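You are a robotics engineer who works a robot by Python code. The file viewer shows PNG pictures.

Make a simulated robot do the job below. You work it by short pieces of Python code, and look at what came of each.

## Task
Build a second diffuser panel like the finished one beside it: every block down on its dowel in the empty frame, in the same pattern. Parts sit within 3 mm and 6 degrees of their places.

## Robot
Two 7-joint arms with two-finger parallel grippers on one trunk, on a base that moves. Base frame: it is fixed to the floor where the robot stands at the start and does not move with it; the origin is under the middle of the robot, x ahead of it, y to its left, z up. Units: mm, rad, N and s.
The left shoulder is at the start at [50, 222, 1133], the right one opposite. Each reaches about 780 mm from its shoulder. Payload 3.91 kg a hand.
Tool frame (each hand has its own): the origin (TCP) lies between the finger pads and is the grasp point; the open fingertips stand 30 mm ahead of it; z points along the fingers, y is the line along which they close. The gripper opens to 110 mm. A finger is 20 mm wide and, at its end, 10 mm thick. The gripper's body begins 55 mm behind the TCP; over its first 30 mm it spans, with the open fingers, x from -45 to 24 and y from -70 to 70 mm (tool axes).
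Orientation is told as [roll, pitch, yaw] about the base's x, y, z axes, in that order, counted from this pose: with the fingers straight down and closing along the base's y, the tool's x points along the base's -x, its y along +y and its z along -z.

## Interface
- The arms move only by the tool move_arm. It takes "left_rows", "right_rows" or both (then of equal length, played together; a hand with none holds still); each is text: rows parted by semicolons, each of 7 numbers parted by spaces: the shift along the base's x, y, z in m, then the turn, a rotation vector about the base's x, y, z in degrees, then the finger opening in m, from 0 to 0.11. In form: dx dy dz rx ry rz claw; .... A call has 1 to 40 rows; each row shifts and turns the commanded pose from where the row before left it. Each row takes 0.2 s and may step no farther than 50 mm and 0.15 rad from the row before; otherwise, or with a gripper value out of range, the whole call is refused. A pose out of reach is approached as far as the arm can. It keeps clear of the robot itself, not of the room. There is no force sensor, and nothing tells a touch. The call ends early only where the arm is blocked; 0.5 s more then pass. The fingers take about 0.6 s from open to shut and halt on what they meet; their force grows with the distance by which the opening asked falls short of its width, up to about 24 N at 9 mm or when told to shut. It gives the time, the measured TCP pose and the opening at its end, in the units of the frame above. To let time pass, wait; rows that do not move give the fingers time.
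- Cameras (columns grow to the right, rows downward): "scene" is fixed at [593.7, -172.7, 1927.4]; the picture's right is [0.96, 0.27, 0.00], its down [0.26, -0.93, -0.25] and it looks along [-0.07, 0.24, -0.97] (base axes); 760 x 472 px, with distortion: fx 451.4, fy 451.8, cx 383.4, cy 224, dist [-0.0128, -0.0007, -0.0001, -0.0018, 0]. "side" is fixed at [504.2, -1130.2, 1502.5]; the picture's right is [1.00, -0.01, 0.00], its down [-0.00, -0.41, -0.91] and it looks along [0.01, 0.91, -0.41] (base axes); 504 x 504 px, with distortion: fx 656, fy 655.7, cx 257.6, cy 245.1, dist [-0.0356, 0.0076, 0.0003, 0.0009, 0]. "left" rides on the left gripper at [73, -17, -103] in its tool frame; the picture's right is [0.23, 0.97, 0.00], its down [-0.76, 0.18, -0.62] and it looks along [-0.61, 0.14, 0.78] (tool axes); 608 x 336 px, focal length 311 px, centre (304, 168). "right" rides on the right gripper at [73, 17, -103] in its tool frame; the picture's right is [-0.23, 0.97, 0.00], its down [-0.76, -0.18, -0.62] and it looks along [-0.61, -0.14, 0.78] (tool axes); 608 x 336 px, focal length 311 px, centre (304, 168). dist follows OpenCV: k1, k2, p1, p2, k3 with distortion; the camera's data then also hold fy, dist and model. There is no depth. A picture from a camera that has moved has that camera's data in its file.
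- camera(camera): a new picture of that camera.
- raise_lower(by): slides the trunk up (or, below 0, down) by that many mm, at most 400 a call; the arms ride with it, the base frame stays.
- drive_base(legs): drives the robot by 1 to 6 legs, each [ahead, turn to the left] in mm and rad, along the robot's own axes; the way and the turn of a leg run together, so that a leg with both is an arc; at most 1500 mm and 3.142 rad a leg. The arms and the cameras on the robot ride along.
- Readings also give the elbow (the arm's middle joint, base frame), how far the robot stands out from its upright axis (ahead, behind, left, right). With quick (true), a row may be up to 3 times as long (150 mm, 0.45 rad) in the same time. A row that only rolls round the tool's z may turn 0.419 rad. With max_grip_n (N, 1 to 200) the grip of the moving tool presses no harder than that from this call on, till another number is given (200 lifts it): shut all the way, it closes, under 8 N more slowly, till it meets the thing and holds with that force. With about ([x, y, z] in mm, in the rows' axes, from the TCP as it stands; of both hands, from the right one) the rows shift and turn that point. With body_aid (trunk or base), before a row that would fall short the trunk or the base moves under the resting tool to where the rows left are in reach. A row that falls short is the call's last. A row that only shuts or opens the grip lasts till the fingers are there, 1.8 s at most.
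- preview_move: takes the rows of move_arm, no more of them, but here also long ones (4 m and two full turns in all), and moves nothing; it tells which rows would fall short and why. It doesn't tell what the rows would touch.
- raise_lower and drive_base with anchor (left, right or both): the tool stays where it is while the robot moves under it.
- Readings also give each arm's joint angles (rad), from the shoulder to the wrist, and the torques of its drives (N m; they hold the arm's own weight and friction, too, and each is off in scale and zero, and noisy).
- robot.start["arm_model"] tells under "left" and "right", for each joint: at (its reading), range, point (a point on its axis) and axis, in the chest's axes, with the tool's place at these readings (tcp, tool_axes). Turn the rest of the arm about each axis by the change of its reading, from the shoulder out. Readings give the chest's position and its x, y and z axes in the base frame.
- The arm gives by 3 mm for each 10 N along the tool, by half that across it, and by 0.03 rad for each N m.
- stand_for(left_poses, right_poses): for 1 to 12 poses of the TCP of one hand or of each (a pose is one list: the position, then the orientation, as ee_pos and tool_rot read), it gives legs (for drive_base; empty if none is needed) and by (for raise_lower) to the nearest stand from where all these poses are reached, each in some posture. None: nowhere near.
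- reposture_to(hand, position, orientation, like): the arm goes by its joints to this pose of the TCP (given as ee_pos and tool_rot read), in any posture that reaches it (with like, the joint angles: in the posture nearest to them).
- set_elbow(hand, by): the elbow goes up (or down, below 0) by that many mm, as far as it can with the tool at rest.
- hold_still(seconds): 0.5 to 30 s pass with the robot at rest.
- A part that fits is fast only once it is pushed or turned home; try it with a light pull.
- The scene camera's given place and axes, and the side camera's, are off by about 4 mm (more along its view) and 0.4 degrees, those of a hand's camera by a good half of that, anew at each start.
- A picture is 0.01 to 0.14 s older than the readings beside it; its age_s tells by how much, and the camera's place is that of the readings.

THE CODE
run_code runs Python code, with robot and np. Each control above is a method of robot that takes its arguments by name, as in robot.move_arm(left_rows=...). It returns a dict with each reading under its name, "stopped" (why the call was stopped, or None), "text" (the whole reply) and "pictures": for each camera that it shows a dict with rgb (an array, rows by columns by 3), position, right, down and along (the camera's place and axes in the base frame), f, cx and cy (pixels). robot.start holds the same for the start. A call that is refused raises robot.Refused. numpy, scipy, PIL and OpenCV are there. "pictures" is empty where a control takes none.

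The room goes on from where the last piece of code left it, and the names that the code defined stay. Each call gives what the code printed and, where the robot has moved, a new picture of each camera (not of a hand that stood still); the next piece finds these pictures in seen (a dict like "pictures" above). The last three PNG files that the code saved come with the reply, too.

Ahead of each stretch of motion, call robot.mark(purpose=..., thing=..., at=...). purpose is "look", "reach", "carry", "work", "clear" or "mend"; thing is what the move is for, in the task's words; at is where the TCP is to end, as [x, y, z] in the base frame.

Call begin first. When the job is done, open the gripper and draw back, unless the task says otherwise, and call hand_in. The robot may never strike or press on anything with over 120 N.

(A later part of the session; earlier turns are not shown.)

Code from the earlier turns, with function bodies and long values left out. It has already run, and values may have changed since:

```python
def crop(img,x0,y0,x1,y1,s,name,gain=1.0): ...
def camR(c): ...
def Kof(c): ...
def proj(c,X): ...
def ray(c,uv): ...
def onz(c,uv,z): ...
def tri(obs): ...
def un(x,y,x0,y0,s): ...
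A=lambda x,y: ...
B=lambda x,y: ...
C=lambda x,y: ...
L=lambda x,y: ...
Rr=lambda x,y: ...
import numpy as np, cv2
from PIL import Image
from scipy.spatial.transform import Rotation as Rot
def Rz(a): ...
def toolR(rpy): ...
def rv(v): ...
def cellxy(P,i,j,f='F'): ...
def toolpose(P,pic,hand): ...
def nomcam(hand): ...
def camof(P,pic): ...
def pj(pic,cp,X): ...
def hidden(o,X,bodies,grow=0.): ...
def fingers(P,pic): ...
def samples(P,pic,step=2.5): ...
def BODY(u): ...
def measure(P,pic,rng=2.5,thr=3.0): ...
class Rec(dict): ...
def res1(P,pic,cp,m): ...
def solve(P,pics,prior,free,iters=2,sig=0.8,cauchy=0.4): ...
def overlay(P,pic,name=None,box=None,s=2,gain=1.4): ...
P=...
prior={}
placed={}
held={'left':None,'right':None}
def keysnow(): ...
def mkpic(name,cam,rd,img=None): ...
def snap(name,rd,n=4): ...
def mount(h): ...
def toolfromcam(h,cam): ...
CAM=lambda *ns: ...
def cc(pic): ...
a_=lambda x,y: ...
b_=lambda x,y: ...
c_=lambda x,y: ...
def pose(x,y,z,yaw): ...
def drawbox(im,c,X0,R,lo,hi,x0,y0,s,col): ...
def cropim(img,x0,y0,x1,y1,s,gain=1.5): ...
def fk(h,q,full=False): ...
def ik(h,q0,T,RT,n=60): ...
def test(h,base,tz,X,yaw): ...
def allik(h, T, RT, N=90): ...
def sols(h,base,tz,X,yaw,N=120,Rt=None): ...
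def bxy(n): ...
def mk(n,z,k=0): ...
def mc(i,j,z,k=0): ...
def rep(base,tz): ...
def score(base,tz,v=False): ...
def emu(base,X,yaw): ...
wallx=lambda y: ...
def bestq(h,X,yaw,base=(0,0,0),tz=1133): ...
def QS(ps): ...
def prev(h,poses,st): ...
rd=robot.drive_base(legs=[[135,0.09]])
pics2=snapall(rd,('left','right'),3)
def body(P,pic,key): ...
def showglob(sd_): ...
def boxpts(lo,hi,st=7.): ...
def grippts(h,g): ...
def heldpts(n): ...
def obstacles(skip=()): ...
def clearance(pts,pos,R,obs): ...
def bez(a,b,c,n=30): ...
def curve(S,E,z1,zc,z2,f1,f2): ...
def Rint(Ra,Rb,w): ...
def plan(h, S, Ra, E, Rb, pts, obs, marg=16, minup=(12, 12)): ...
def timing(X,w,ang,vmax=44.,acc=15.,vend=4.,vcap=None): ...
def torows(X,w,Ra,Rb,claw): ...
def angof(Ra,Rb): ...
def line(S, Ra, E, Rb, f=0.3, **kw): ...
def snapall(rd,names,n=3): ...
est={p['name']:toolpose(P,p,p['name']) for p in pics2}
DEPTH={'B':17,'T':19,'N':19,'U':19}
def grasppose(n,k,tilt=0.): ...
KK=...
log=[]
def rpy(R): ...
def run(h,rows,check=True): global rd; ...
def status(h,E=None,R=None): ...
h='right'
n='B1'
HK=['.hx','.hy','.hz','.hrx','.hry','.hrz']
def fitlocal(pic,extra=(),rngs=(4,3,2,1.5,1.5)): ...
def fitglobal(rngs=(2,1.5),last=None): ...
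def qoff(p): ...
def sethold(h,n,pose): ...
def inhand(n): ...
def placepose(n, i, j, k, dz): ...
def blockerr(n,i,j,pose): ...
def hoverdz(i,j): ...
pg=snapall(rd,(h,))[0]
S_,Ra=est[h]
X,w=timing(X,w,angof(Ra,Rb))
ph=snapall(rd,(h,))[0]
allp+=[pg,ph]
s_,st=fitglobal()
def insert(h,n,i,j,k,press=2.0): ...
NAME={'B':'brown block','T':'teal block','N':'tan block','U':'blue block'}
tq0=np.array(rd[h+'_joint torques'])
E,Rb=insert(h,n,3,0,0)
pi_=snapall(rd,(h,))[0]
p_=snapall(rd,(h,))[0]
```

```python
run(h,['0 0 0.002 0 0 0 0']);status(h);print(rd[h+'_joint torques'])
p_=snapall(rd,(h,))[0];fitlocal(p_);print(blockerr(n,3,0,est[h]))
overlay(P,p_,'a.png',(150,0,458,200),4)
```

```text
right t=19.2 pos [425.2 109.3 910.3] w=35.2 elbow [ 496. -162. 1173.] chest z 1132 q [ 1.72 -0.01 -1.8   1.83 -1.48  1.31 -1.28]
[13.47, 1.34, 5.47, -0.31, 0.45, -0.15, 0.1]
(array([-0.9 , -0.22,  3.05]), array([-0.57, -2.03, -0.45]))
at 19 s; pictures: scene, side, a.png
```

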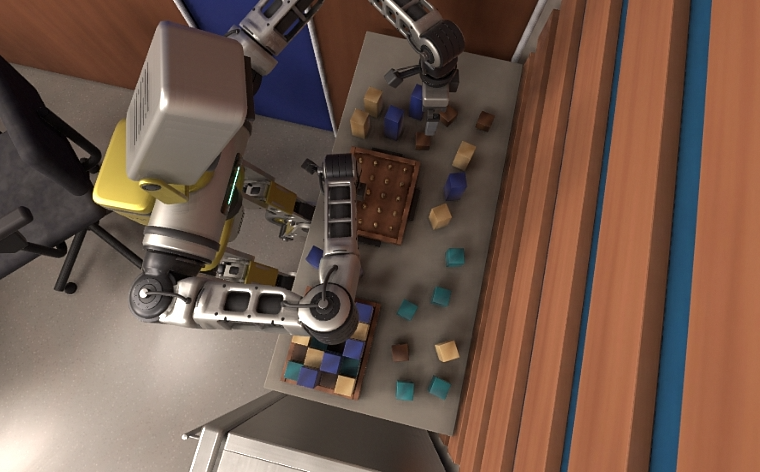

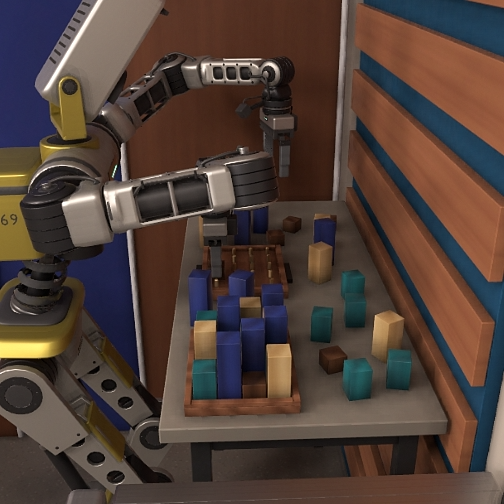

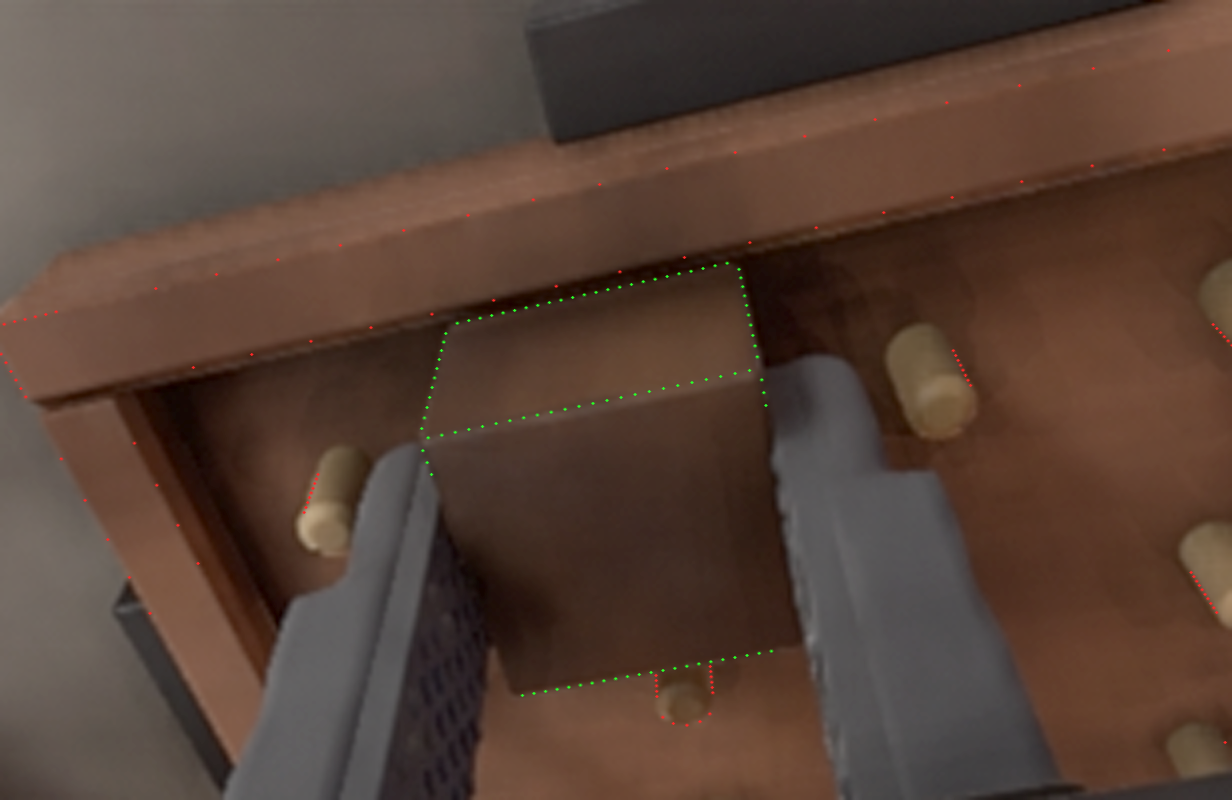

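```python
robot.mark(purpose='work',thing='press the brown block home',at=[float(est[h][0][0]),float(est[h][0][1]),907.])
run(h,['0.0005 0.0001 -0.003 0 0 0 0','0.0002 0 -0.003 0 0 0 0']);status(h)
p_=snapall(rd,(h,))[0];fitlocal(p_);print(blockerr(n,3,0,est[h]))
def setput(h,n,i,j):
    e,r=blockerr(n,i,j,est[h]);c='c%d%d'%(i,j)
    for s,v,sd in zip(('.x','.y','.z','.a'),(e[0],e[1],0,r[2]/1000),(0.7,0.7,0.3,0.01)): P[c+s]=v;prior[c+s]=(v,sd)
    held[h]=None;placed[(i,j)]=n
def release(h,n,i,j):
    robot.mark(purpose='clear',thing=NAME[n[0]],at=list(map(float,est[h][0])))
    keep=est[h]
    run(h,['0 0 0 0 0 0 0.046'],check=False);est[h]=keep;setput(h,n,i,j)
TILT={'B3':0.2,'N1':-0.28}
def planreach(h,n,g0=46,g1=54,zoff=-1.5):
    E,Rb=grasppose(n,KK[n],TILT.get(n,0.));S_,Ra=est[h]
    X,w,mn=plan(h,S_,Ra,E,Rb,np.vstack([grippts(h,g0),grippts(h,g1)]),obstacles(),minup=(22,30))
    X,w=timing(X,w,angof(Ra,Rb))
    claw=g0+(g1-g0)*(w[1:]>0.15)
    return X,w,Ra,Rb,claw,mn
release(h,n,3,0);status(h)
X,w,Ra,Rb,claw,mn=planreach(h,'B2');print(X,w,claw,mn)
```

```text
right t=19.9 pos [425.5 108.9 906.8] w=35.2 elbow [ 497. -160. 1173.] chest z 1133 q [ 1.72 -0.02 -1.81  1.82 -1.49  1.31 -1.28]
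(array([-0.93, -0.26, -0.07]), array([-0.71,  0.05, -0.16]))
right t=20.6 pos [426.04 109.53 907.1 ] w=46.2 elbow [ 495. -157. 1172.] chest z 1133 q [ 1.71 -0.02 -1.81  1.82 -1.49  1.3  -1.29]
[[ 426.04  109.53  907.1 ]
 [ 426.04  109.53  918.62]
 [ 426.52  108.84  943.87]
 [ 434.25   97.78  973.71]
 [ 452.3    71.95  996.52]
 [ 475.35   38.96 1009.4 ]
 [ 499.32    4.65 1015.63]
 [ 523.53  -30.   1017.93]
 [ 547.77  -64.71 1017.55]
 [ 571.93  -99.28 1013.94]
 [ 595.64 -133.22 1005.28]
 [ 617.74 -164.86  988.22]
 [ 633.1  -186.83  960.99]
 [ 638.56 -194.66  932.25]
 [ 638.99 -195.27  910.11]
 [ 638.99 -195.27  896.29]
 [ 638.99 -195.27  890.56]] [0.   0.   0.01 0.06 0.13 0.23 0.33 0.45 0.56 0.67 0.78 0.87 0.94 0.99 1.   1.   1.  ] [46 46 46 46 54 54 54 54 54 54 54 54 54 54 54 54] (18.275037330786063, ('ref', 0, 3))
at 21 s; pictures: scene, right, side
```

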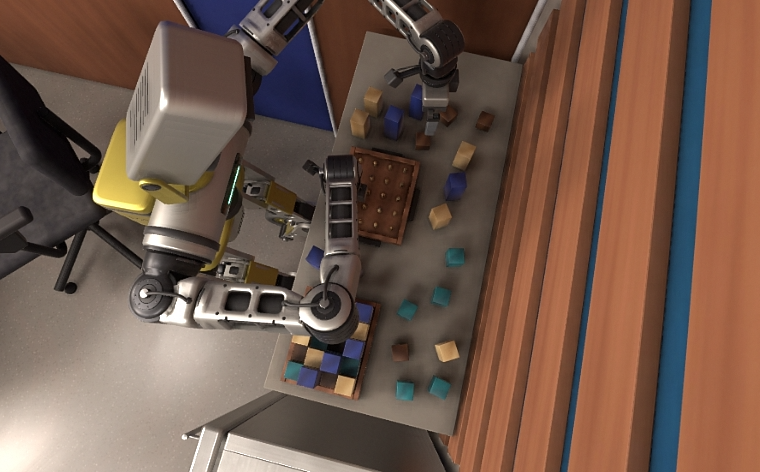

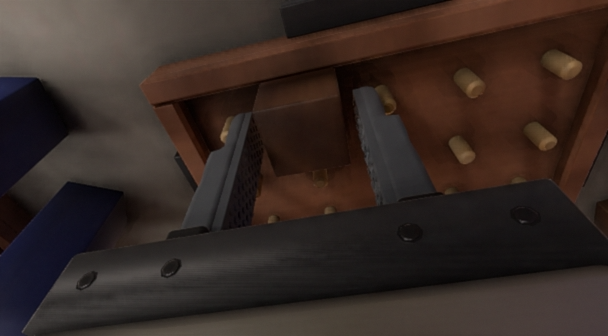

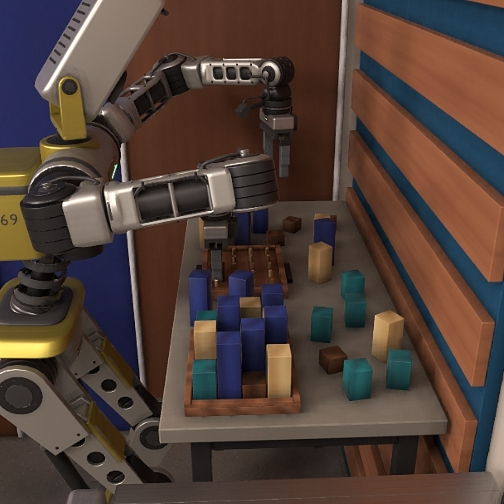

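```python
cum={'left':[np.zeros(3),np.eye(3)],'right':[np.zeros(3),np.eye(3)]}
_run=run
def run(h,rows,check=True):
    r=_run(h,rows,check)
    for row in rows:
        v=np.array(row.split(),float);cum[h][0]=cum[h][0]+v[:3]*1000;cum[h][1]=rv(np.radians(v[3:6]))@cum[h][1]
    return r
def logit(h,tag):
    e=est[h][0]-cum[h][0];r=1000*Rot.from_matrix(est[h][1]@cum[h][1].T).as_rotvec()
    log.append((h,tag,e,r));print('   %s: actual-cmd'%tag,e,r)
def look(h,extra=(),keep=True):
    p=snapall(rd,(h,))[0];s,st=fitlocal(p,extra)
    if keep: allp.append(p)
    print('   fit',st[0],round(st[1],2),'qoff',qoff(p))
    return p
def release(h,n,i,j):
    robot.mark(purpose='clear',thing=NAME[n[0]],at=list(map(float,est[h][0])))
    setput(h,n,i,j)
    run(h,['0 0 0 0 0 0 0.046'],check=False)
    c='c%d%d'%(i,j);p=look(h,[c+s for s in('.x','.y','.z','.a')]);logit(h,'released')
    print('   put',c,np.array([P[c+'.x'],P[c+'.y'],P[c+'.z'],P[c+'.a']*1000]))
    return p
def fromcmd(h):
    # start rows from the tracked commanded pose
    return cum[h][0].copy(),cum[h][1].copy()
def reach(h,n,g0=46,g1=54):
    E,Rb=grasppose(n,KK[n],TILT.get(n,0.));S_,Ra=fromcmd(h);S2=S_.copy();S2[2]=max(S_[2],est[h][0][2])
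    X,w,mn=plan(h,S2,Ra,E,Rb,np.vstack([grippts(h,g0),grippts(h,g1)]),obstacles(),minup=(22,30))
    X,w=timing(X,w,angof(Ra,Rb));X[0]=S_
    claw=g0+(g1-g0)*(w[1:]>0.15)
    print('reach',n,len(X)-1,'rows, top',round(X[:,2].max()),'clear',mn)
    robot.mark(purpose='reach',thing=NAME[n[0]],at=list(map(float,E)))
    run(h,torows(X,w,Ra,Rb,claw));status(h)
def grip(h,n):
    b0=np.array([P[n+'.x'],P[n+'.y'],P[n+'.a']*1000])
    for s,sd in(('.x',1.),('.y',1.),('.a',.02)): prior[n+s]=(P[n+s],sd)
    p=look(h,[n+s for s in('.x','.y','.a')]);logit(h,'at grasp')
    for s in('.x','.y','.a'): prior.pop(n+s)
    pos,R=est[h];t=R.T@(np.array([P[n+'.x'],P[n+'.y'],P['zt']+P['h'+n[0]]-DEPTH[n[0]]/2])-pos)
    ye=(P[n+'.a']-np.arctan2(-R[0,1],R[1,1])+np.pi/4)%(np.pi/2)-np.pi/4
    print('   block moved',np.array([P[n+'.x'],P[n+'.y'],P[n+'.a']*1000])-b0,'in tool',t,'yaw off',round(ye*1000))
    assert abs(t[0])<3 and abs(t[1])<3 and abs(ye)<0.06
    gp=est[h]
    run(h,['0 0 0 0 0 0 0'],check=False);assert 33<rd[h+'_gripper_width']<37.5,rd[h+'_gripper_width']
    sethold(h,n,gp);look(h,[n+s for s in HK]);print('   width',rd[h+'_gripper_width'],'in hand',inhand(n))
    return p
def carry(h,n,i,j,k):
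    E,Rb=placepose(n,i,j,k,hoverdz(i,j));S_,Ra=fromcmd(h)
    X,w,mn=plan(h,S_,Ra,E,Rb,np.vstack([grippts(h,36),heldpts(n)]),obstacles(),minup=(12,14));X,w=timing(X,w,angof(Ra,Rb))
    print('carry',n,(i,j),len(X)-1,'rows, top',round(X[:,2].max()),'clear',mn)
    robot.mark(purpose='carry',thing=NAME[n[0]]+' to its dowel',at=list(map(float,placepose(n,i,j,k,0)[0])))
    run(h,torows(X,w,Ra,Rb,0));status(h)
    p=look(h,[n+s for s in HK]);logit(h,'hover');print('   in hand',inhand(n),'block err',*blockerr(n,i,j,est[h]))
    return p
# tie the tracked command to the measured poses
p=look('right',['c30'+s for s in('.x','.y','.z','.a')]);print(P['c30.x'],P['c30.y'],P['c30.z'],P['c30.a'],est['right'][0])
cum['right']=[est['right'][0]+[0,0,-0.8],est['right'][1].copy()]
t_,R_=toolpose(P,pics2[0],'left');cum['left']=[t_.copy(),R_.copy()];est['left']=(t_,R_)
h='right';n='B2'
reach(h,n);p1=grip(h,n);p2=carry(h,n,4,2,0)
def two(p1,p2,name='a.png'): Image.fromarray(np.vstack([overlay(P,p,None,(0,0,608,240),2) for p in(p1,p2)])).save(name)
two(p1,p2)
```

```text
fit 414 0.24 qoff [ 0.18  1.12  0.35 -0.42  0.3  -1.29]
-1.023768001493126 -0.28310345067433557 0.18563838059737614 -0.007357451796958542 [426.92 109.96 903.97]
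reach B2 16 rows, top 1019 clear (19.205151789433675, ('ref', 0, 3))
right t=24.2 pos [ 640.4 -195.3  893.2] w=54.3 elbow [ 439. -399. 1139.] chest z 1131 q [ 1.62  0.83 -1.8   1.6  -1.53  1.38 -2.66]
   fit 400 0.18 qoff [-0.41  0.22  0.28  0.03  0.37 -0.98]
   at grasp: actual-cmd [0.72 0.58 3.02] [ 6.12  6.43 -2.18]
   block moved [-0.14 -0.03 -7.5 ] in tool [ 0.93 -0.46 24.52] yaw off -5
   fit 407 0.16 qoff [-0.42  0.26  0.28 -0.06  0.13 -1.24]
   width 35.3 in hand [ 0.98  0.24 16.09  0.95 -3.91 -0.19]
carry B2 (4, 2) 13 rows, top 966 clear (16.47306901288789, ('blk', 'T3'))
right t=28.2 pos [503.8  75.2 935.5] w=35.3 elbow [ 503. -212. 1168.] chest z 1135 q [ 1.69  0.16 -1.73  1.71 -1.47  1.41 -1.56]
   fit 462 0.25 qoff [ 0.8   0.47 -0.57 -0.78  0.46 -2.1 ]
   hover: actual-cmd [-0.22  0.73  2.33] [ 3.58  3.71 -0.41]
   in hand [ 1.13  0.06 15.8  -0.13 -2.71  0.94] block err [-0.55  0.73 25.22] [ 4.79  4.77 -1.53]
at 28 s; pictures: scene, right, side, a.png
```

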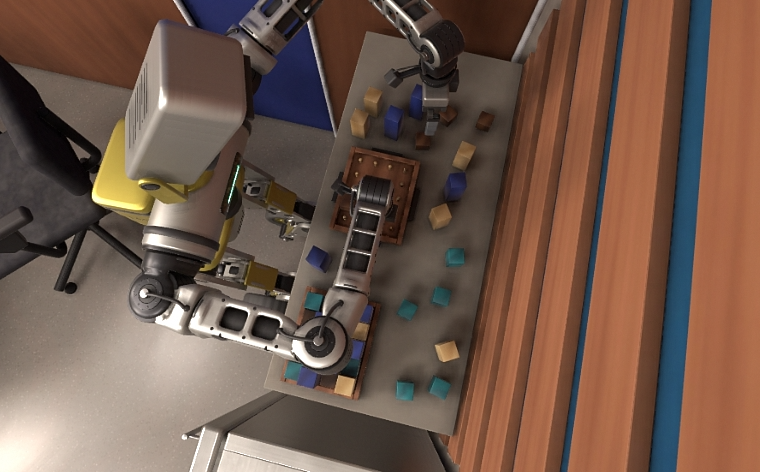

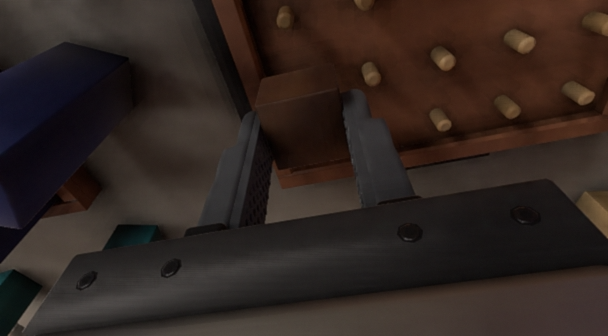

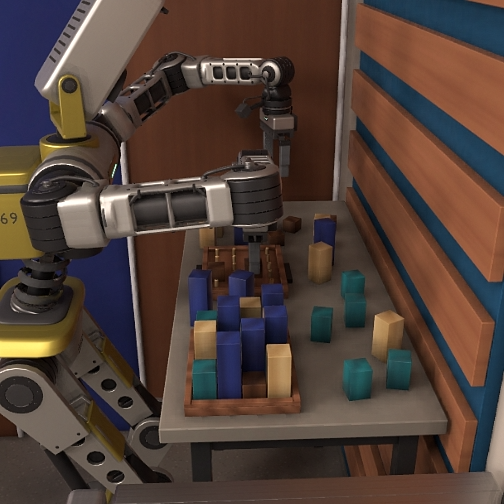

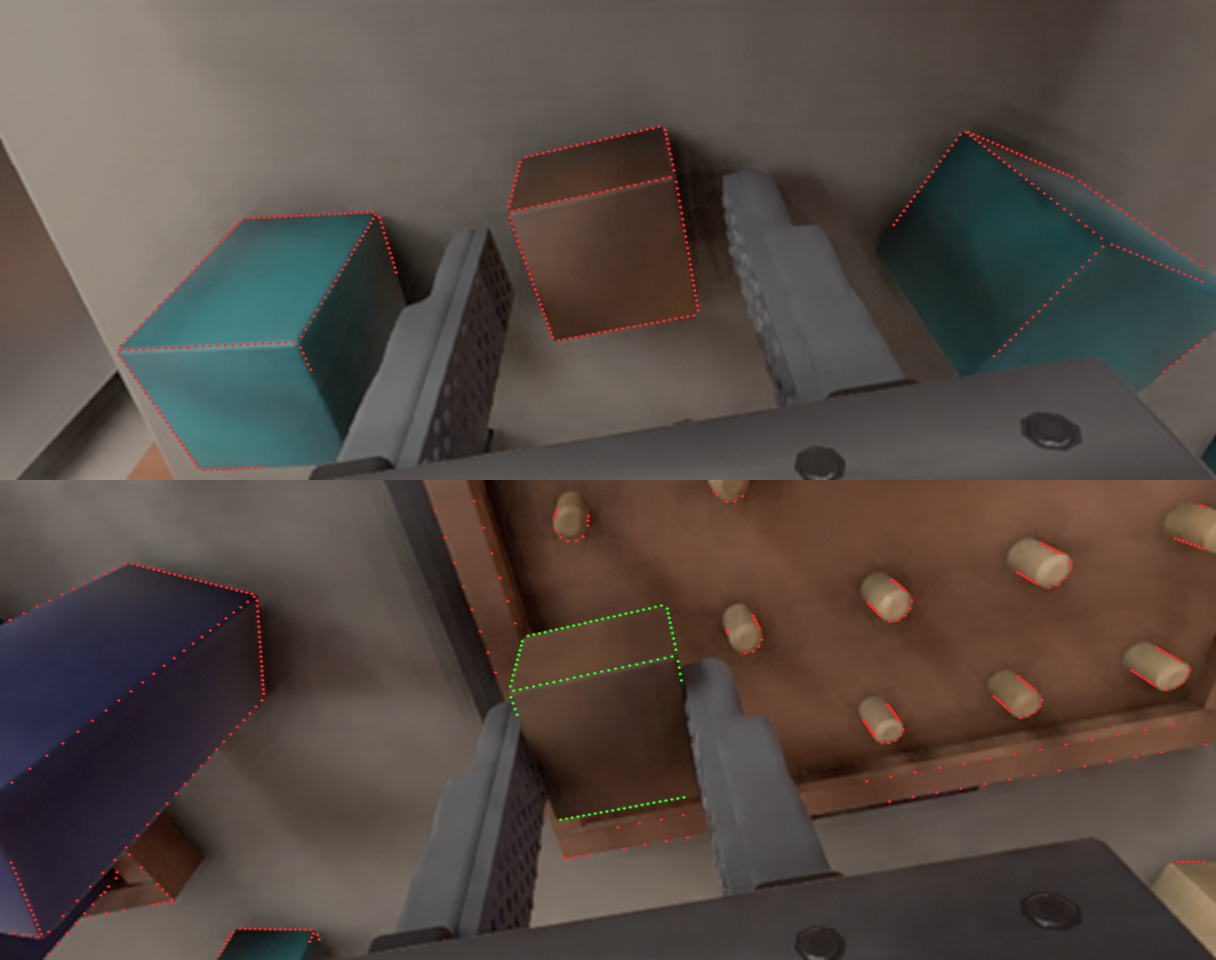

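```python
def rebase(h,g):
    cum[h][0]=cum[h][0]+g*(est[h][0]-cum[h][0]);cum[h][1]=Rint(cum[h][1],est[h][1],g)
def aimoff(i,j):
    # middle of the gap that the seated neighbours leave
    o=np.zeros(2);Rf=Rz(P['F.a'])[:2,:2]
    for (a,b) in placed:
        if abs(a-i)+abs(b-j)==1:
            c='c%d%d'%(a,b);d=Rf.T@np.array([P[c+'.x'],P[c+'.y']]);ax=0 if a==i else 1
            o[ax]+=0.3*d[ax]
    return np.r_[Rf@np.clip(o,-.5,.5),0]
def insert(h,n,i,j,k,press=2.0,gain=0.8):
    e,r=blockerr(n,i,j,est[h]);assert np.abs(e[:2]).max()<4 and np.abs(r).max()<40
    rebase(h,gain)
    E,Rb=placepose(n,i,j,k,-press);E=E+aimoff(i,j);S_,Ra=fromcmd(h)
    L_=S_[2]-E[2]
    X,w=line(S_,Ra,E,Rb,min(0.5,5/L_))
    hz=X[:,2]-E[2]-press
    vcap=np.where((hz<P['dh']+5)|(S_[2]-X[:,2]<14),6.,22.)
    X,w=timing(X,w,angof(Ra,Rb),vend=3,vcap=vcap)
    robot.mark(purpose='carry',thing=NAME[n[0]]+' onto its dowel',at=list(map(float,E)))
    run(h,torows(X,w,Ra,Rb,0));status(h)
    p=look(h);logit(h,'seated');e,r=blockerr(n,i,j,est[h]);print('   block err',e,r,'torques',rd[h+'_joint torques'])
    assert abs(e[2])<1.0 and np.abs(e[:2]).max()<2.5
    return p
p1=insert(h,n,4,2,0);p2=release(h,n,4,2);two(p1,p2)
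s_,st=fitglobal();showglob(s_);print(st)
```

```text
right t=29.4 pos [504.6  74.1 910.2] w=35.3 elbow [ 502. -209. 1150.] chest z 1135 q [ 1.64  0.16 -1.76  1.71 -1.52  1.38 -1.55]
   fit 394 0.25 qoff [ 0.71  0.61 -0.26 -1.32 -0.14 -1.  ]
   seated: actual-cmd [ 0.29 -0.07  2.22] [ 3.27  3.27 -1.11]
   block err [0.15 0.07 0.22] [ 3.4   3.14 -1.1 ] torques [13.99, 0.72, 4.71, -0.21, -0.11, -0.31, 0.09]
   fit 408 0.24 qoff [-0.45 -1.03 -0.66 -0.2   0.17 -2.69]
   released: actual-cmd [ 0.47 -0.56  0.48] [-3.2  -0.17 -1.38]
   put c42 [ 0.2   0.22  0.3  -0.97]
zt=848.511(0.30) w=35.375(0.04) hB=28.822(0.11) hT=53.903(0.11) hN=78.951(0.14) hU=103.848(0.14) p=37.934(0.03) fl=16.317(0.15) gap=3.060(0.09) rt=9.890(0.12) rh=23.391(0.15) F.x=481.881(0.25) F.y=149.826(0.18) F.a=0.042(0.00) G.x=483.015(0.29) G.y=-214.268(0.24) G.a=0.040(0.00) dh=13.552(0.19) dr=3.999(0.01) fx=9.714(0.06) fy=0.211(0.14) fz=29.838(0.26)
scene [ 0.58  2.33 -1.87  7.41  0.91  1.54] [2.02 1.63 1.05 1.55 1.92 0.89]
side [ 3.09  1.52 -3.34  0.97  0.65 -0.45] [1.06 1.01 1.01 0.6  0.8  0.89]
left [-2.11  1.48  2.92  3.24  1.23  4.36] [0.27 0.24 0.33 1.33 1.33 0.88]
right [-0.22 -0.95  1.09 -1.17 -2.85 -0.11] [0.2  0.12 0.26 0.67 0.65 0.62]
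(11209, 0.2028366189153733)
at 30 s; pictures: scene, right, side, a.png
```

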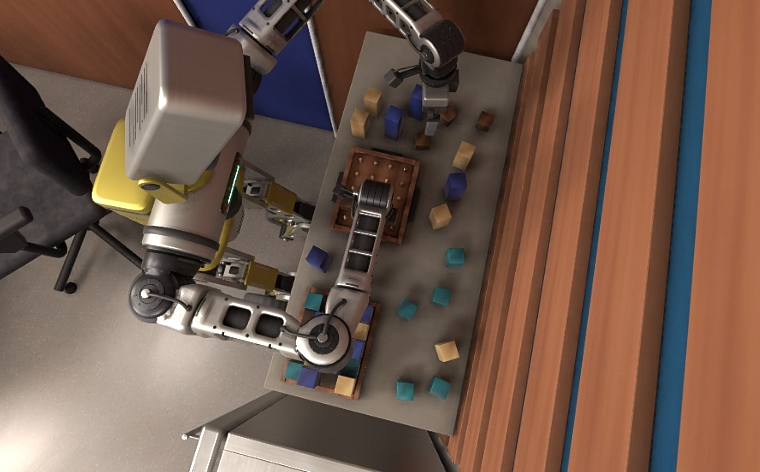

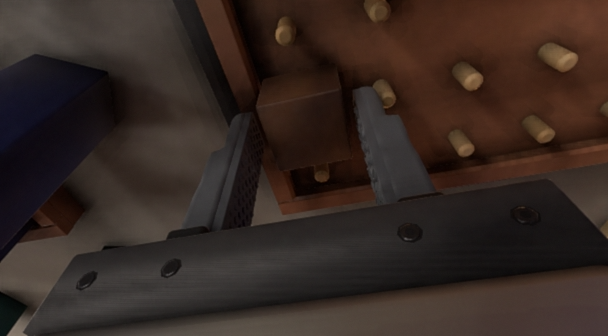

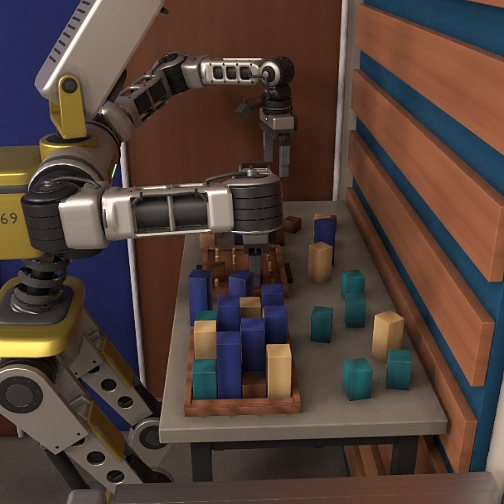

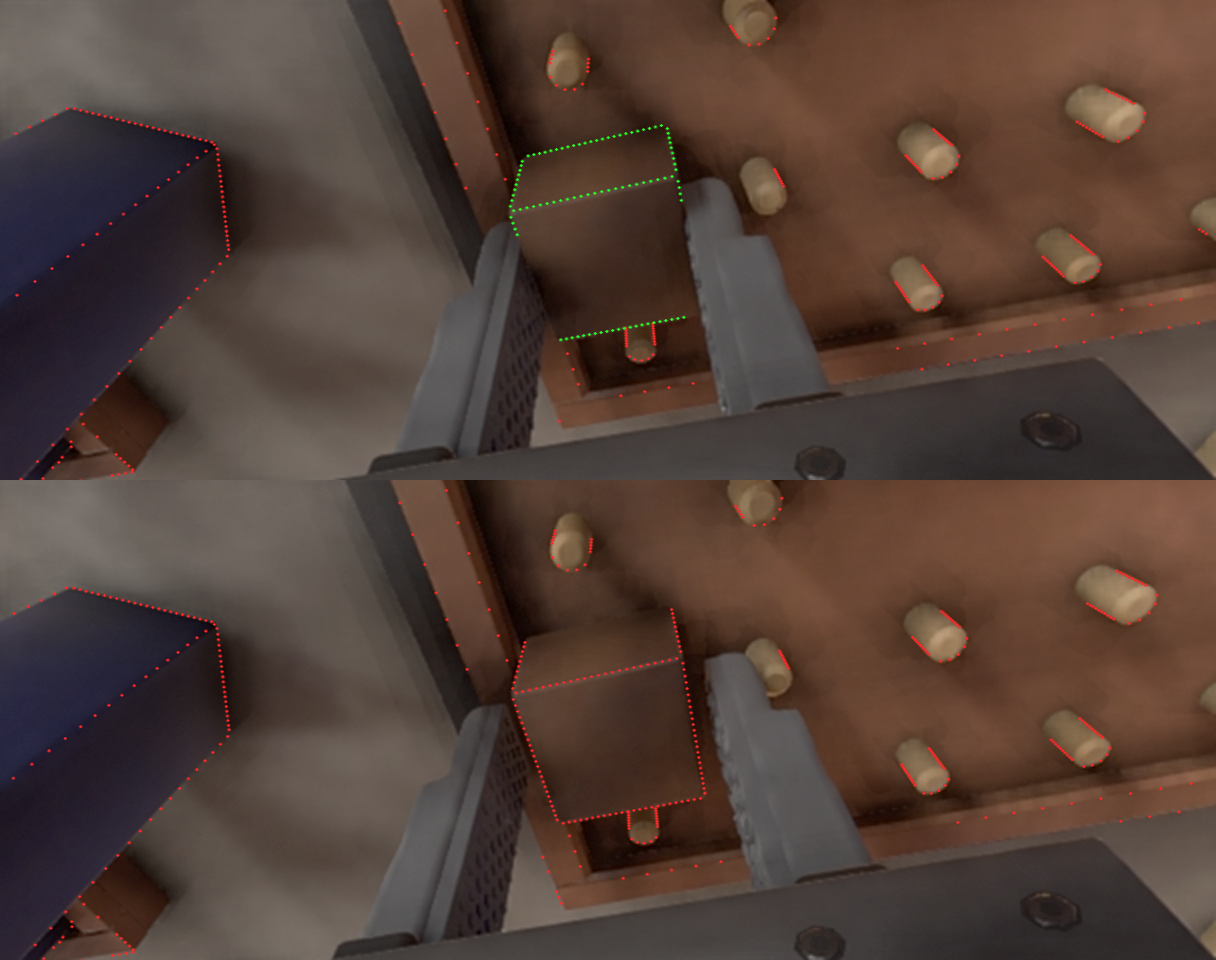

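```python
def release(h,n,i,j):
    robot.mark(purpose='clear',thing=NAME[n[0]],at=list(map(float,est[h][0])))
    setput(h,n,i,j)
    run(h,['0 0 0 0 0 0 %.3f'%(0.043 if n[0]=='B' else 0.046)],check=False)
    c='c%d%d'%(i,j);p=look(h,[c+s for s in('.x','.y','.z','.a')]);logit(h,'released')
    print('   put',c,np.array([P[c+'.x'],P[c+'.y'],P[c+'.z'],P[c+'.a']*1000]))
    return p
reach('right','T4')
h='left';n='B5'
print(rd['left_ee_pos'],cum['left'][0])
E,Rb=grasppose(n,0);E=E+Rb[:,1]*-1.0;S_,Ra=fromcmd(h)
X,w=line(S_,Ra,E,Rb,0.4);X,w=timing(X,w,angof(Ra,Rb),vcap=np.where(X[:,2]<930,14.,44.))
claw=np.interp(np.arange(len(X)-1),[0,2],[80,52])
print(len(X),min((clearance(grippts(h,g),x,Rint(Ra,Rb,ww),obstacles([('blk',n)])) for x,ww,g in zip(X[1:],w[1:],claw)),key=lambda c:c[0]))
robot.mark(purpose='reach',thing='brown block',at=list(map(float,E)))
run(h,torows(X,w,Ra,Rb,claw));status(h)
p1=grip(h,n);rebase(h,0.5);p2=carry(h,n,2,2,0);two(p1,p2)
```

```text
reach T4 15 rows, top 983 clear (17.865188384390287, ('ref', 0, 3))
right t=33.5 pos [ 670.9 -268.1  912.1] w=54.1 elbow [ 424. -416. 1138.] chest z 1136 q [ 1.61  0.91 -1.74  1.43 -1.52  1.44 -2.73]
[556.7, 318.9, 1071.5] [ 554.93  318.88 1068.96]
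10 (8.92814202530028, ('blk', 'U4'))
left t=35.8 pos [557.8 318.3 891.1] w=52.0 elbow [ 329.  476. 1164.] chest z 1134 q [ 1.78  0.94 -2.02  1.75 -1.5   1.27 -2.19]
   fit 323 0.23 qoff [-0.43 -0.7  -0.01 -1.27 -0.95  0.57]
   at grasp: actual-cmd [ 0.26 -0.86  0.07] [-1.43 -0.09  1.65]
   block moved [-0.06 -0.08  4.19] in tool [ 0.11  1.86 21.57] yaw off 3
   fit 277 0.21 qoff [-0.45 -0.78  0.15 -0.59 -0.85  0.01]
   width 35.5 in hand [ 0.17 -0.15 13.08 -0.05 -2.69 -1.32]
carry B5 (2, 2) 10 rows, top 963 clear (31.482355371455952, ('rim', 'F', 3))
left t=39.2 pos [501.8 150.9 930.1] w=35.5 elbow [ 399.  408. 1197.] chest z 1135 q [ 1.85  0.61 -1.94  2.01 -1.44  1.29 -1.84]
   fit 501 0.24 qoff [-0.16 -0.42 -0.22  1.27  0.07 -1.32]
   hover: actual-cmd [ 0.54 -0.81  0.59] [0.94 3.15 0.53]
   in hand [ 0.22 -0.14 13.1   0.17 -0.61 -1.03] block err [ 0.3  -0.78 23.13] [0.84 5.18 0.24]
at 39 s; pictures: scene, right, left, side, a.png
```

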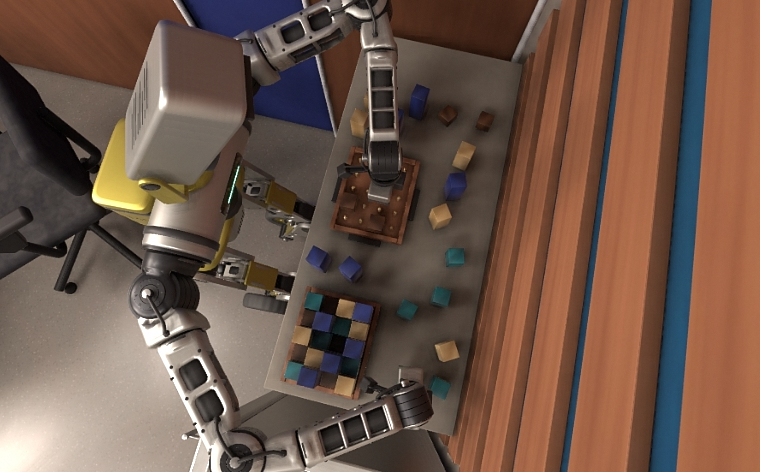

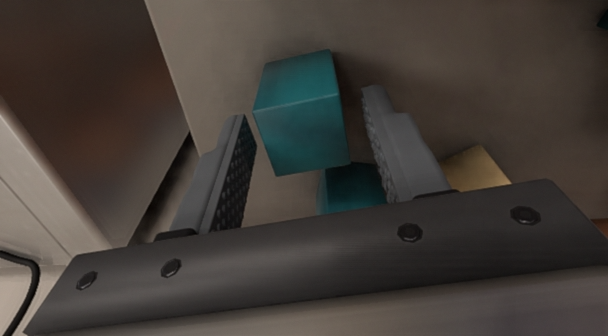

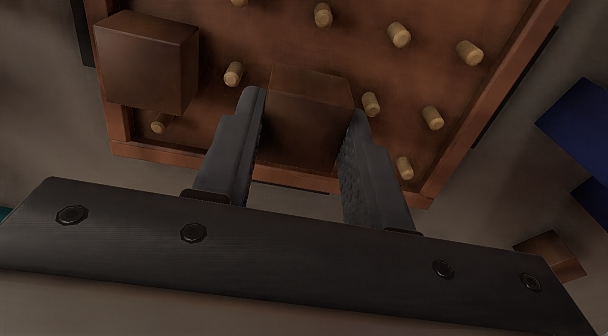

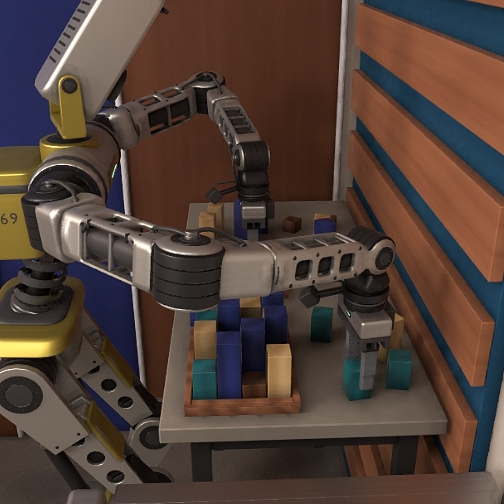

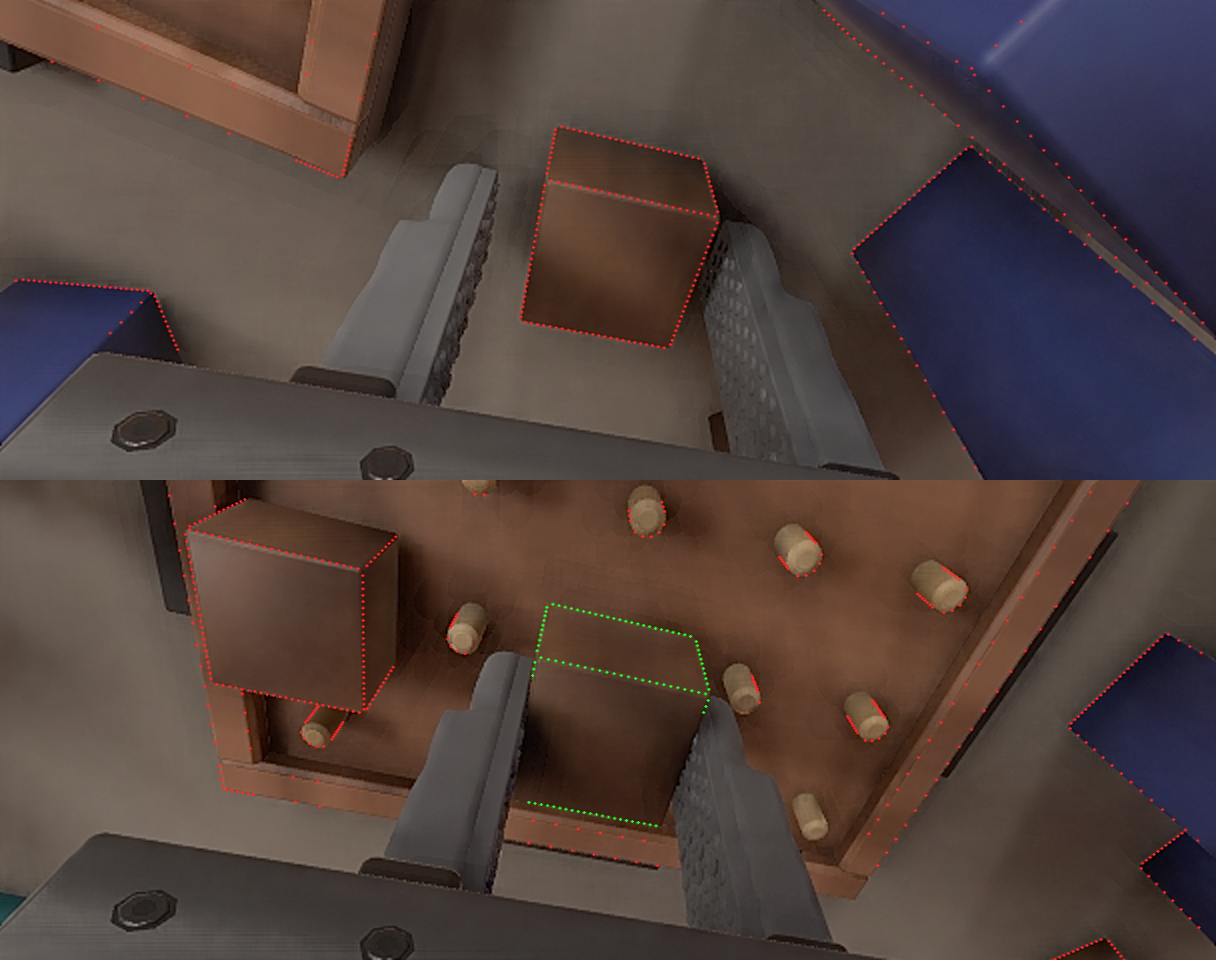

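```python
s_,st=fitglobal(rngs=(1.5,));est[h]=toolpose(P,p2,h);print(blockerr(n,2,2,est[h]))
p1=insert(h,n,2,2,0);p2=release(h,n,2,2);two(p1,p2)
n='B3';E,Rb=grasppose(n,1,0.2);print(clearance(grippts(h,54),E,Rb,obstacles([('blk',n)])))
reach(h,n,43,54);p1=grip(h,n);rebase(h,0.3);p2=carry(h,n,0,1,1);two(p1,p2,'b.png')
```

```text
(array([ 0.49, -0.71, 23.18]), array([0.72, 3.51, 0.33]))
left t=40.4 pos [503.7 152.  906.6] w=35.5 elbow [ 402.  408. 1186.] chest z 1135 q [ 1.8   0.6  -1.96  2.01 -1.51  1.25 -1.83]
   fit 485 0.22 qoff [-1.85 -0.27  0.44 -0.61  0.48 -2.03]
   seated: actual-cmd [0.08 0.16 2.07] [ 2.43 -4.88 -0.92]
   block err [0.29 0.27 0.07] [ 2.23 -4.98 -0.93] torques [9.78, 0.05, 4.47, -0.65, -0.05, -0.24, -0.07]
   fit 477 0.22 qoff [-0.34  0.01 -0.4   0.39  0.51 -2.2 ]
   released: actual-cmd [ 0.13 -0.03  0.3 ] [ 2.41 -4.56 -0.79]
   put c22 [0.13 0.23 0.21 1.98]
(9.99518999940824, 'table')
reach B3 14 rows, top 1006 clear (17.42444863022766, ('blk', 'U4'))
left t=44.2 pos [603.5 411.3 890.8] w=54.4 elbow [ 346.  469. 1150.] chest z 1134 q [ 1.7   0.89 -2.    1.19 -1.18  1.37 -1.99]
   fit 227 0.23 qoff [ 0.01 -0.29 -0.1  -0.09  0.13 -2.51]
   at grasp: actual-cmd [0.3  2.03 0.15] [ 2.34 -1.39 -4.65]
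   block moved [ -0.01   0.21 -11.22] in tool [ 1.71 -0.7  21.99] yaw off -7
   fit 229 0.22 qoff [-0.05 -0.27 -0.34 -0.49  0.67 -2.78]
   width 35.0 in hand [   3.3     0.12   13.58    0.1  -195.13    1.35]
carry B3 (0, 1) 13 rows, top 1022 clear (18.950074772740052, ('blk', 'U4'))
left t=48.1 pos [461.1 232.9 929.1] w=35.0 elbow [ 295.  493. 1183.] chest z 1133 q [ 1.95  1.06 -2.07  2.22 -1.42  1.17 -0.54]
   fit 201 0.26 qoff [-0.42 -1.08  0.19 -0.3   0.11 -1.14]
   hover: actual-cmd [ 0.75  0.62 -0.  ] [0.44 1.4  2.32]
   in hand [   3.27   -0.11   13.43    0.01 -191.22   -0.79] block err [ 0.93  0.59 22.78] [1.68 3.4  4.45]
at 48 s; pictures: scene, left, side, a.png, b.png
```

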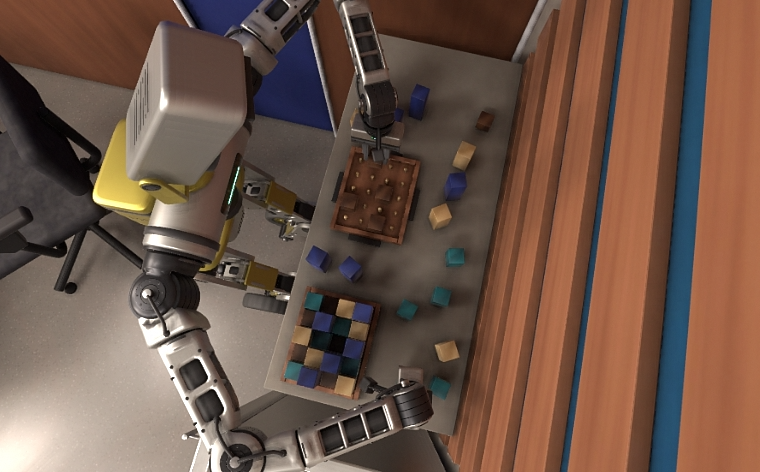

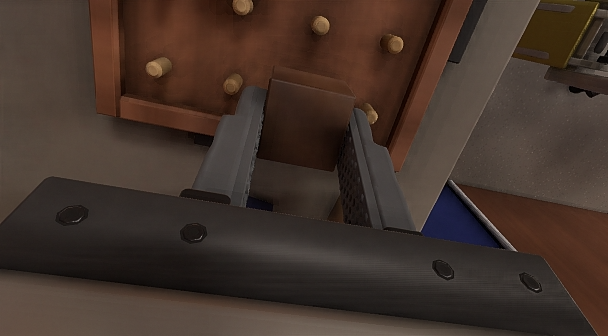

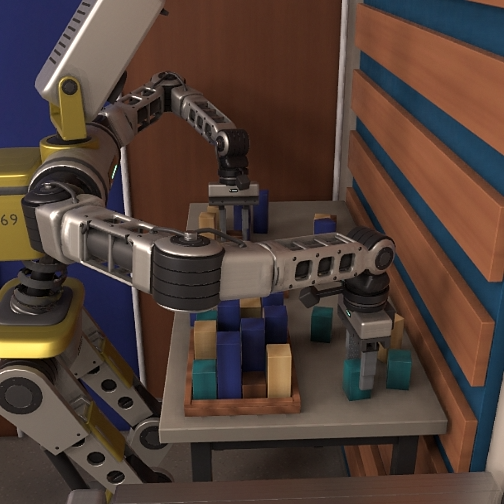

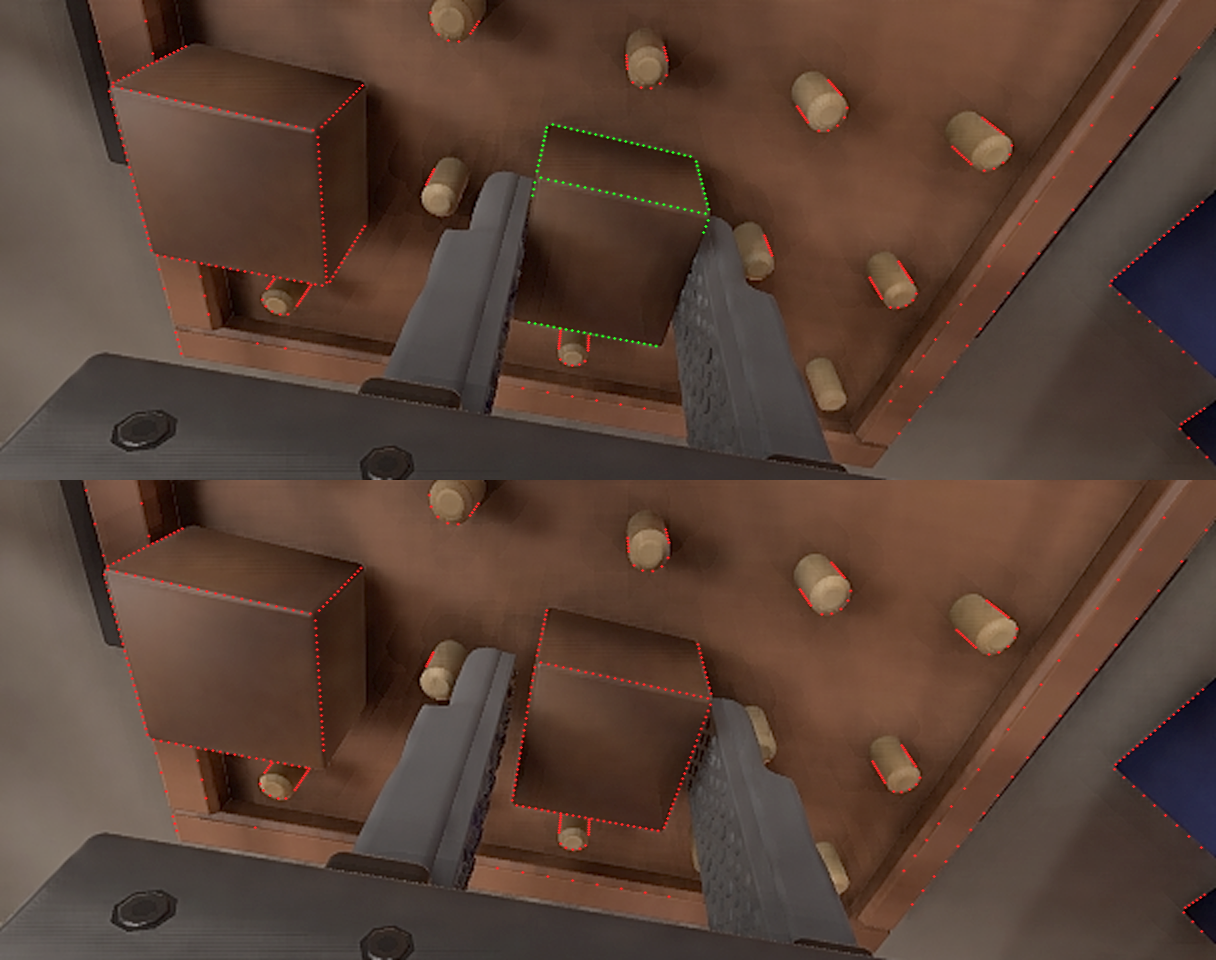

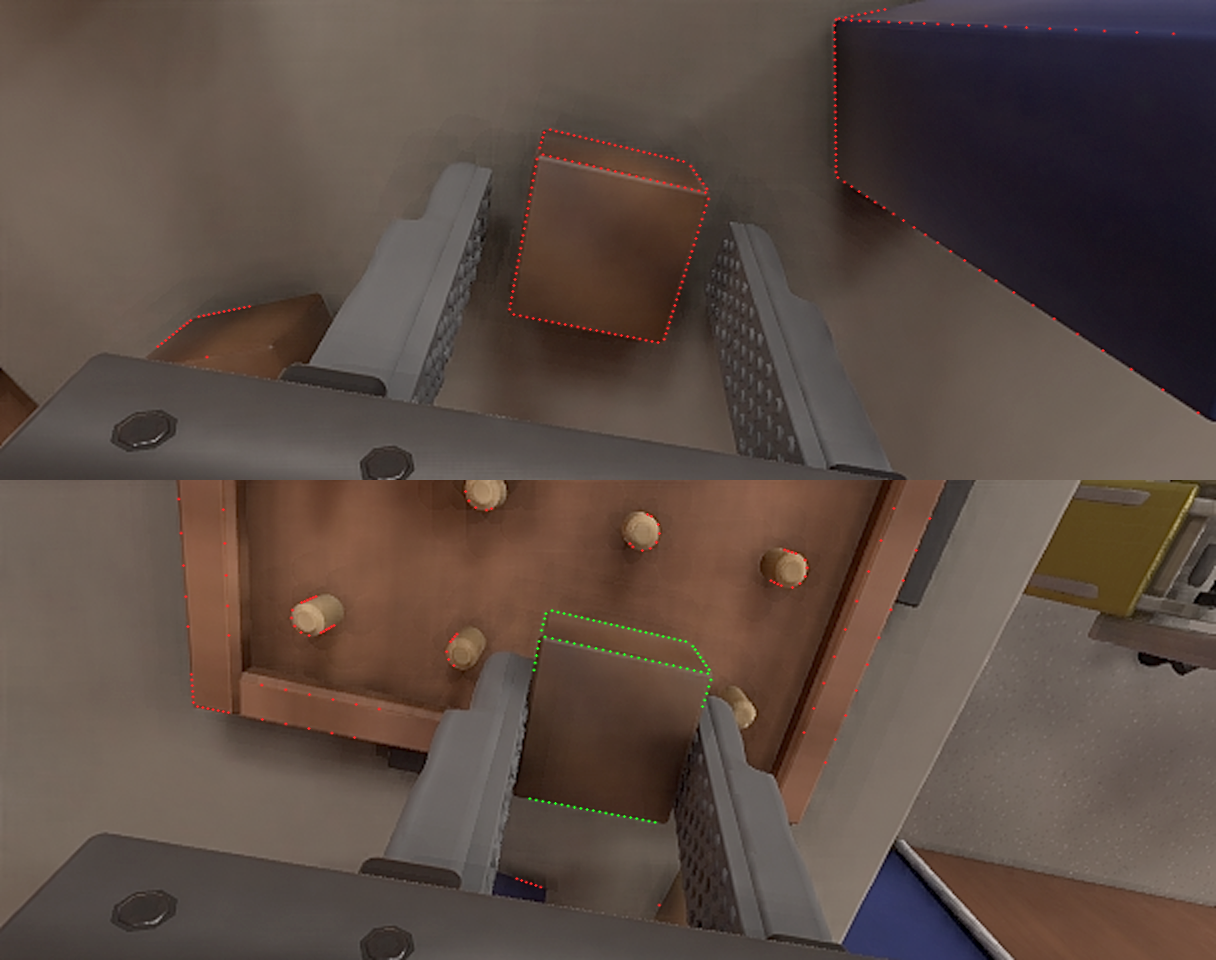

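```python
_insert=insert
def insert(h,n,i,j,k,**kw):
    E,Rb=placepose(n,i,j,k,-2.5)
    c=[clearance(grippts(h,g),E,Rb,obstacles()) for g in(35.5,43 if n[0]=='B' else 46)];print('insert',n,(i,j),'room',c)
    assert c[0][0]>1.5 and c[1][0]>0.5
    return _insert(h,n,i,j,k,**kw)
p1=insert(h,n,0,1,1);p2=release(h,n,0,1);two(p1,p2)
n='B4'
reach(h,n,43,54);p1=grip(h,n);rebase(h,0.3);p2=carry(h,n,1,0,0);two(p1,p2,'b.png')
```

```text
insert B3 (0, 1) room [(6.082865501229004, ('dow', 0, 0)), (2.336061731604981, ('dow', 0, 0))]
left t=49.5 pos [460.  231.4 905.6] w=35.0 elbow [ 301.  493. 1178.] chest z 1135 q [ 1.9   1.04 -2.11  2.21 -1.49  1.1  -0.54]
   fit 210 0.19 qoff [-0.4  -0.54  0.27 -0.26  0.2  -0.69]
   seated: actual-cmd [ 0.58 -0.26  1.53] [-2.8  -0.41 -5.53]
   block err [ 0.56 -0.38 -0.45] [-0.3   2.82 -5.53] torques [7.6, -2.06, 4.5, -0.01, -0.05, -0.25, 0.03]
   fit 219 0.22 qoff [-0.75  0.06  0.1  -0.01  0.38 -0.53]
   released: actual-cmd [ 0.27 -0.45  0.45] [ 0.95 -0.05 -3.22]
   put c01 [ 0.16 -0.31 -0.14 -8.79]
reach B4 14 rows, top 999 clear (18.549677606374168, ('blk', 'U3'))
left t=53.5 pos [694.7 416.3 889.3] w=54.6 elbow [ 409.  403. 1136.] chest z 1133 q [ 1.61  0.57 -1.96  0.72 -1.27  1.35 -1.68]
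   fit 150 0.16 qoff [-0.12 -0.12  0.41  0.01  0.34 -0.  ]
   at grasp: actual-cmd [-2.83 -0.35 -0.52] [ 0.68 -2.81 -1.2 ]
   block moved [-0.41  0.38  3.89] in tool [-1.   -2.26 20.99] yaw off 5
   fit 104 0.15 qoff [-0.25 -0.09  0.24 -0.03  0.32  0.08]
   width 35.4 in hand [-1.2  -0.2  12.61  0.48  1.6  -1.36]
carry B4 (1, 0) 16 rows, top 978 clear (18.662950814888323, ('blk', 'U3'))
left t=58.2 pos [422.8 186.1 945.7] w=35.4 elbow [ 350.  455. 1206.] chest z 1131 q [ 1.96  0.82 -1.97  2.36 -1.46  1.31 -1.72]
   fit 726 0.34 qoff [-0.85 -0.28 -0.66  0.09 -0.17 -4.55]
   hover: actual-cmd [-0.53 -0.36  0.14] [ 1.21  1.31 -2.25]
   in hand [-1.11 -0.   12.6   0.48  1.96 -0.35] block err [-0.69 -0.12 37.96] [ 1.27  1.61 -3.26]
at 58 s; pictures: scene, left, side, a.png, b.png
```

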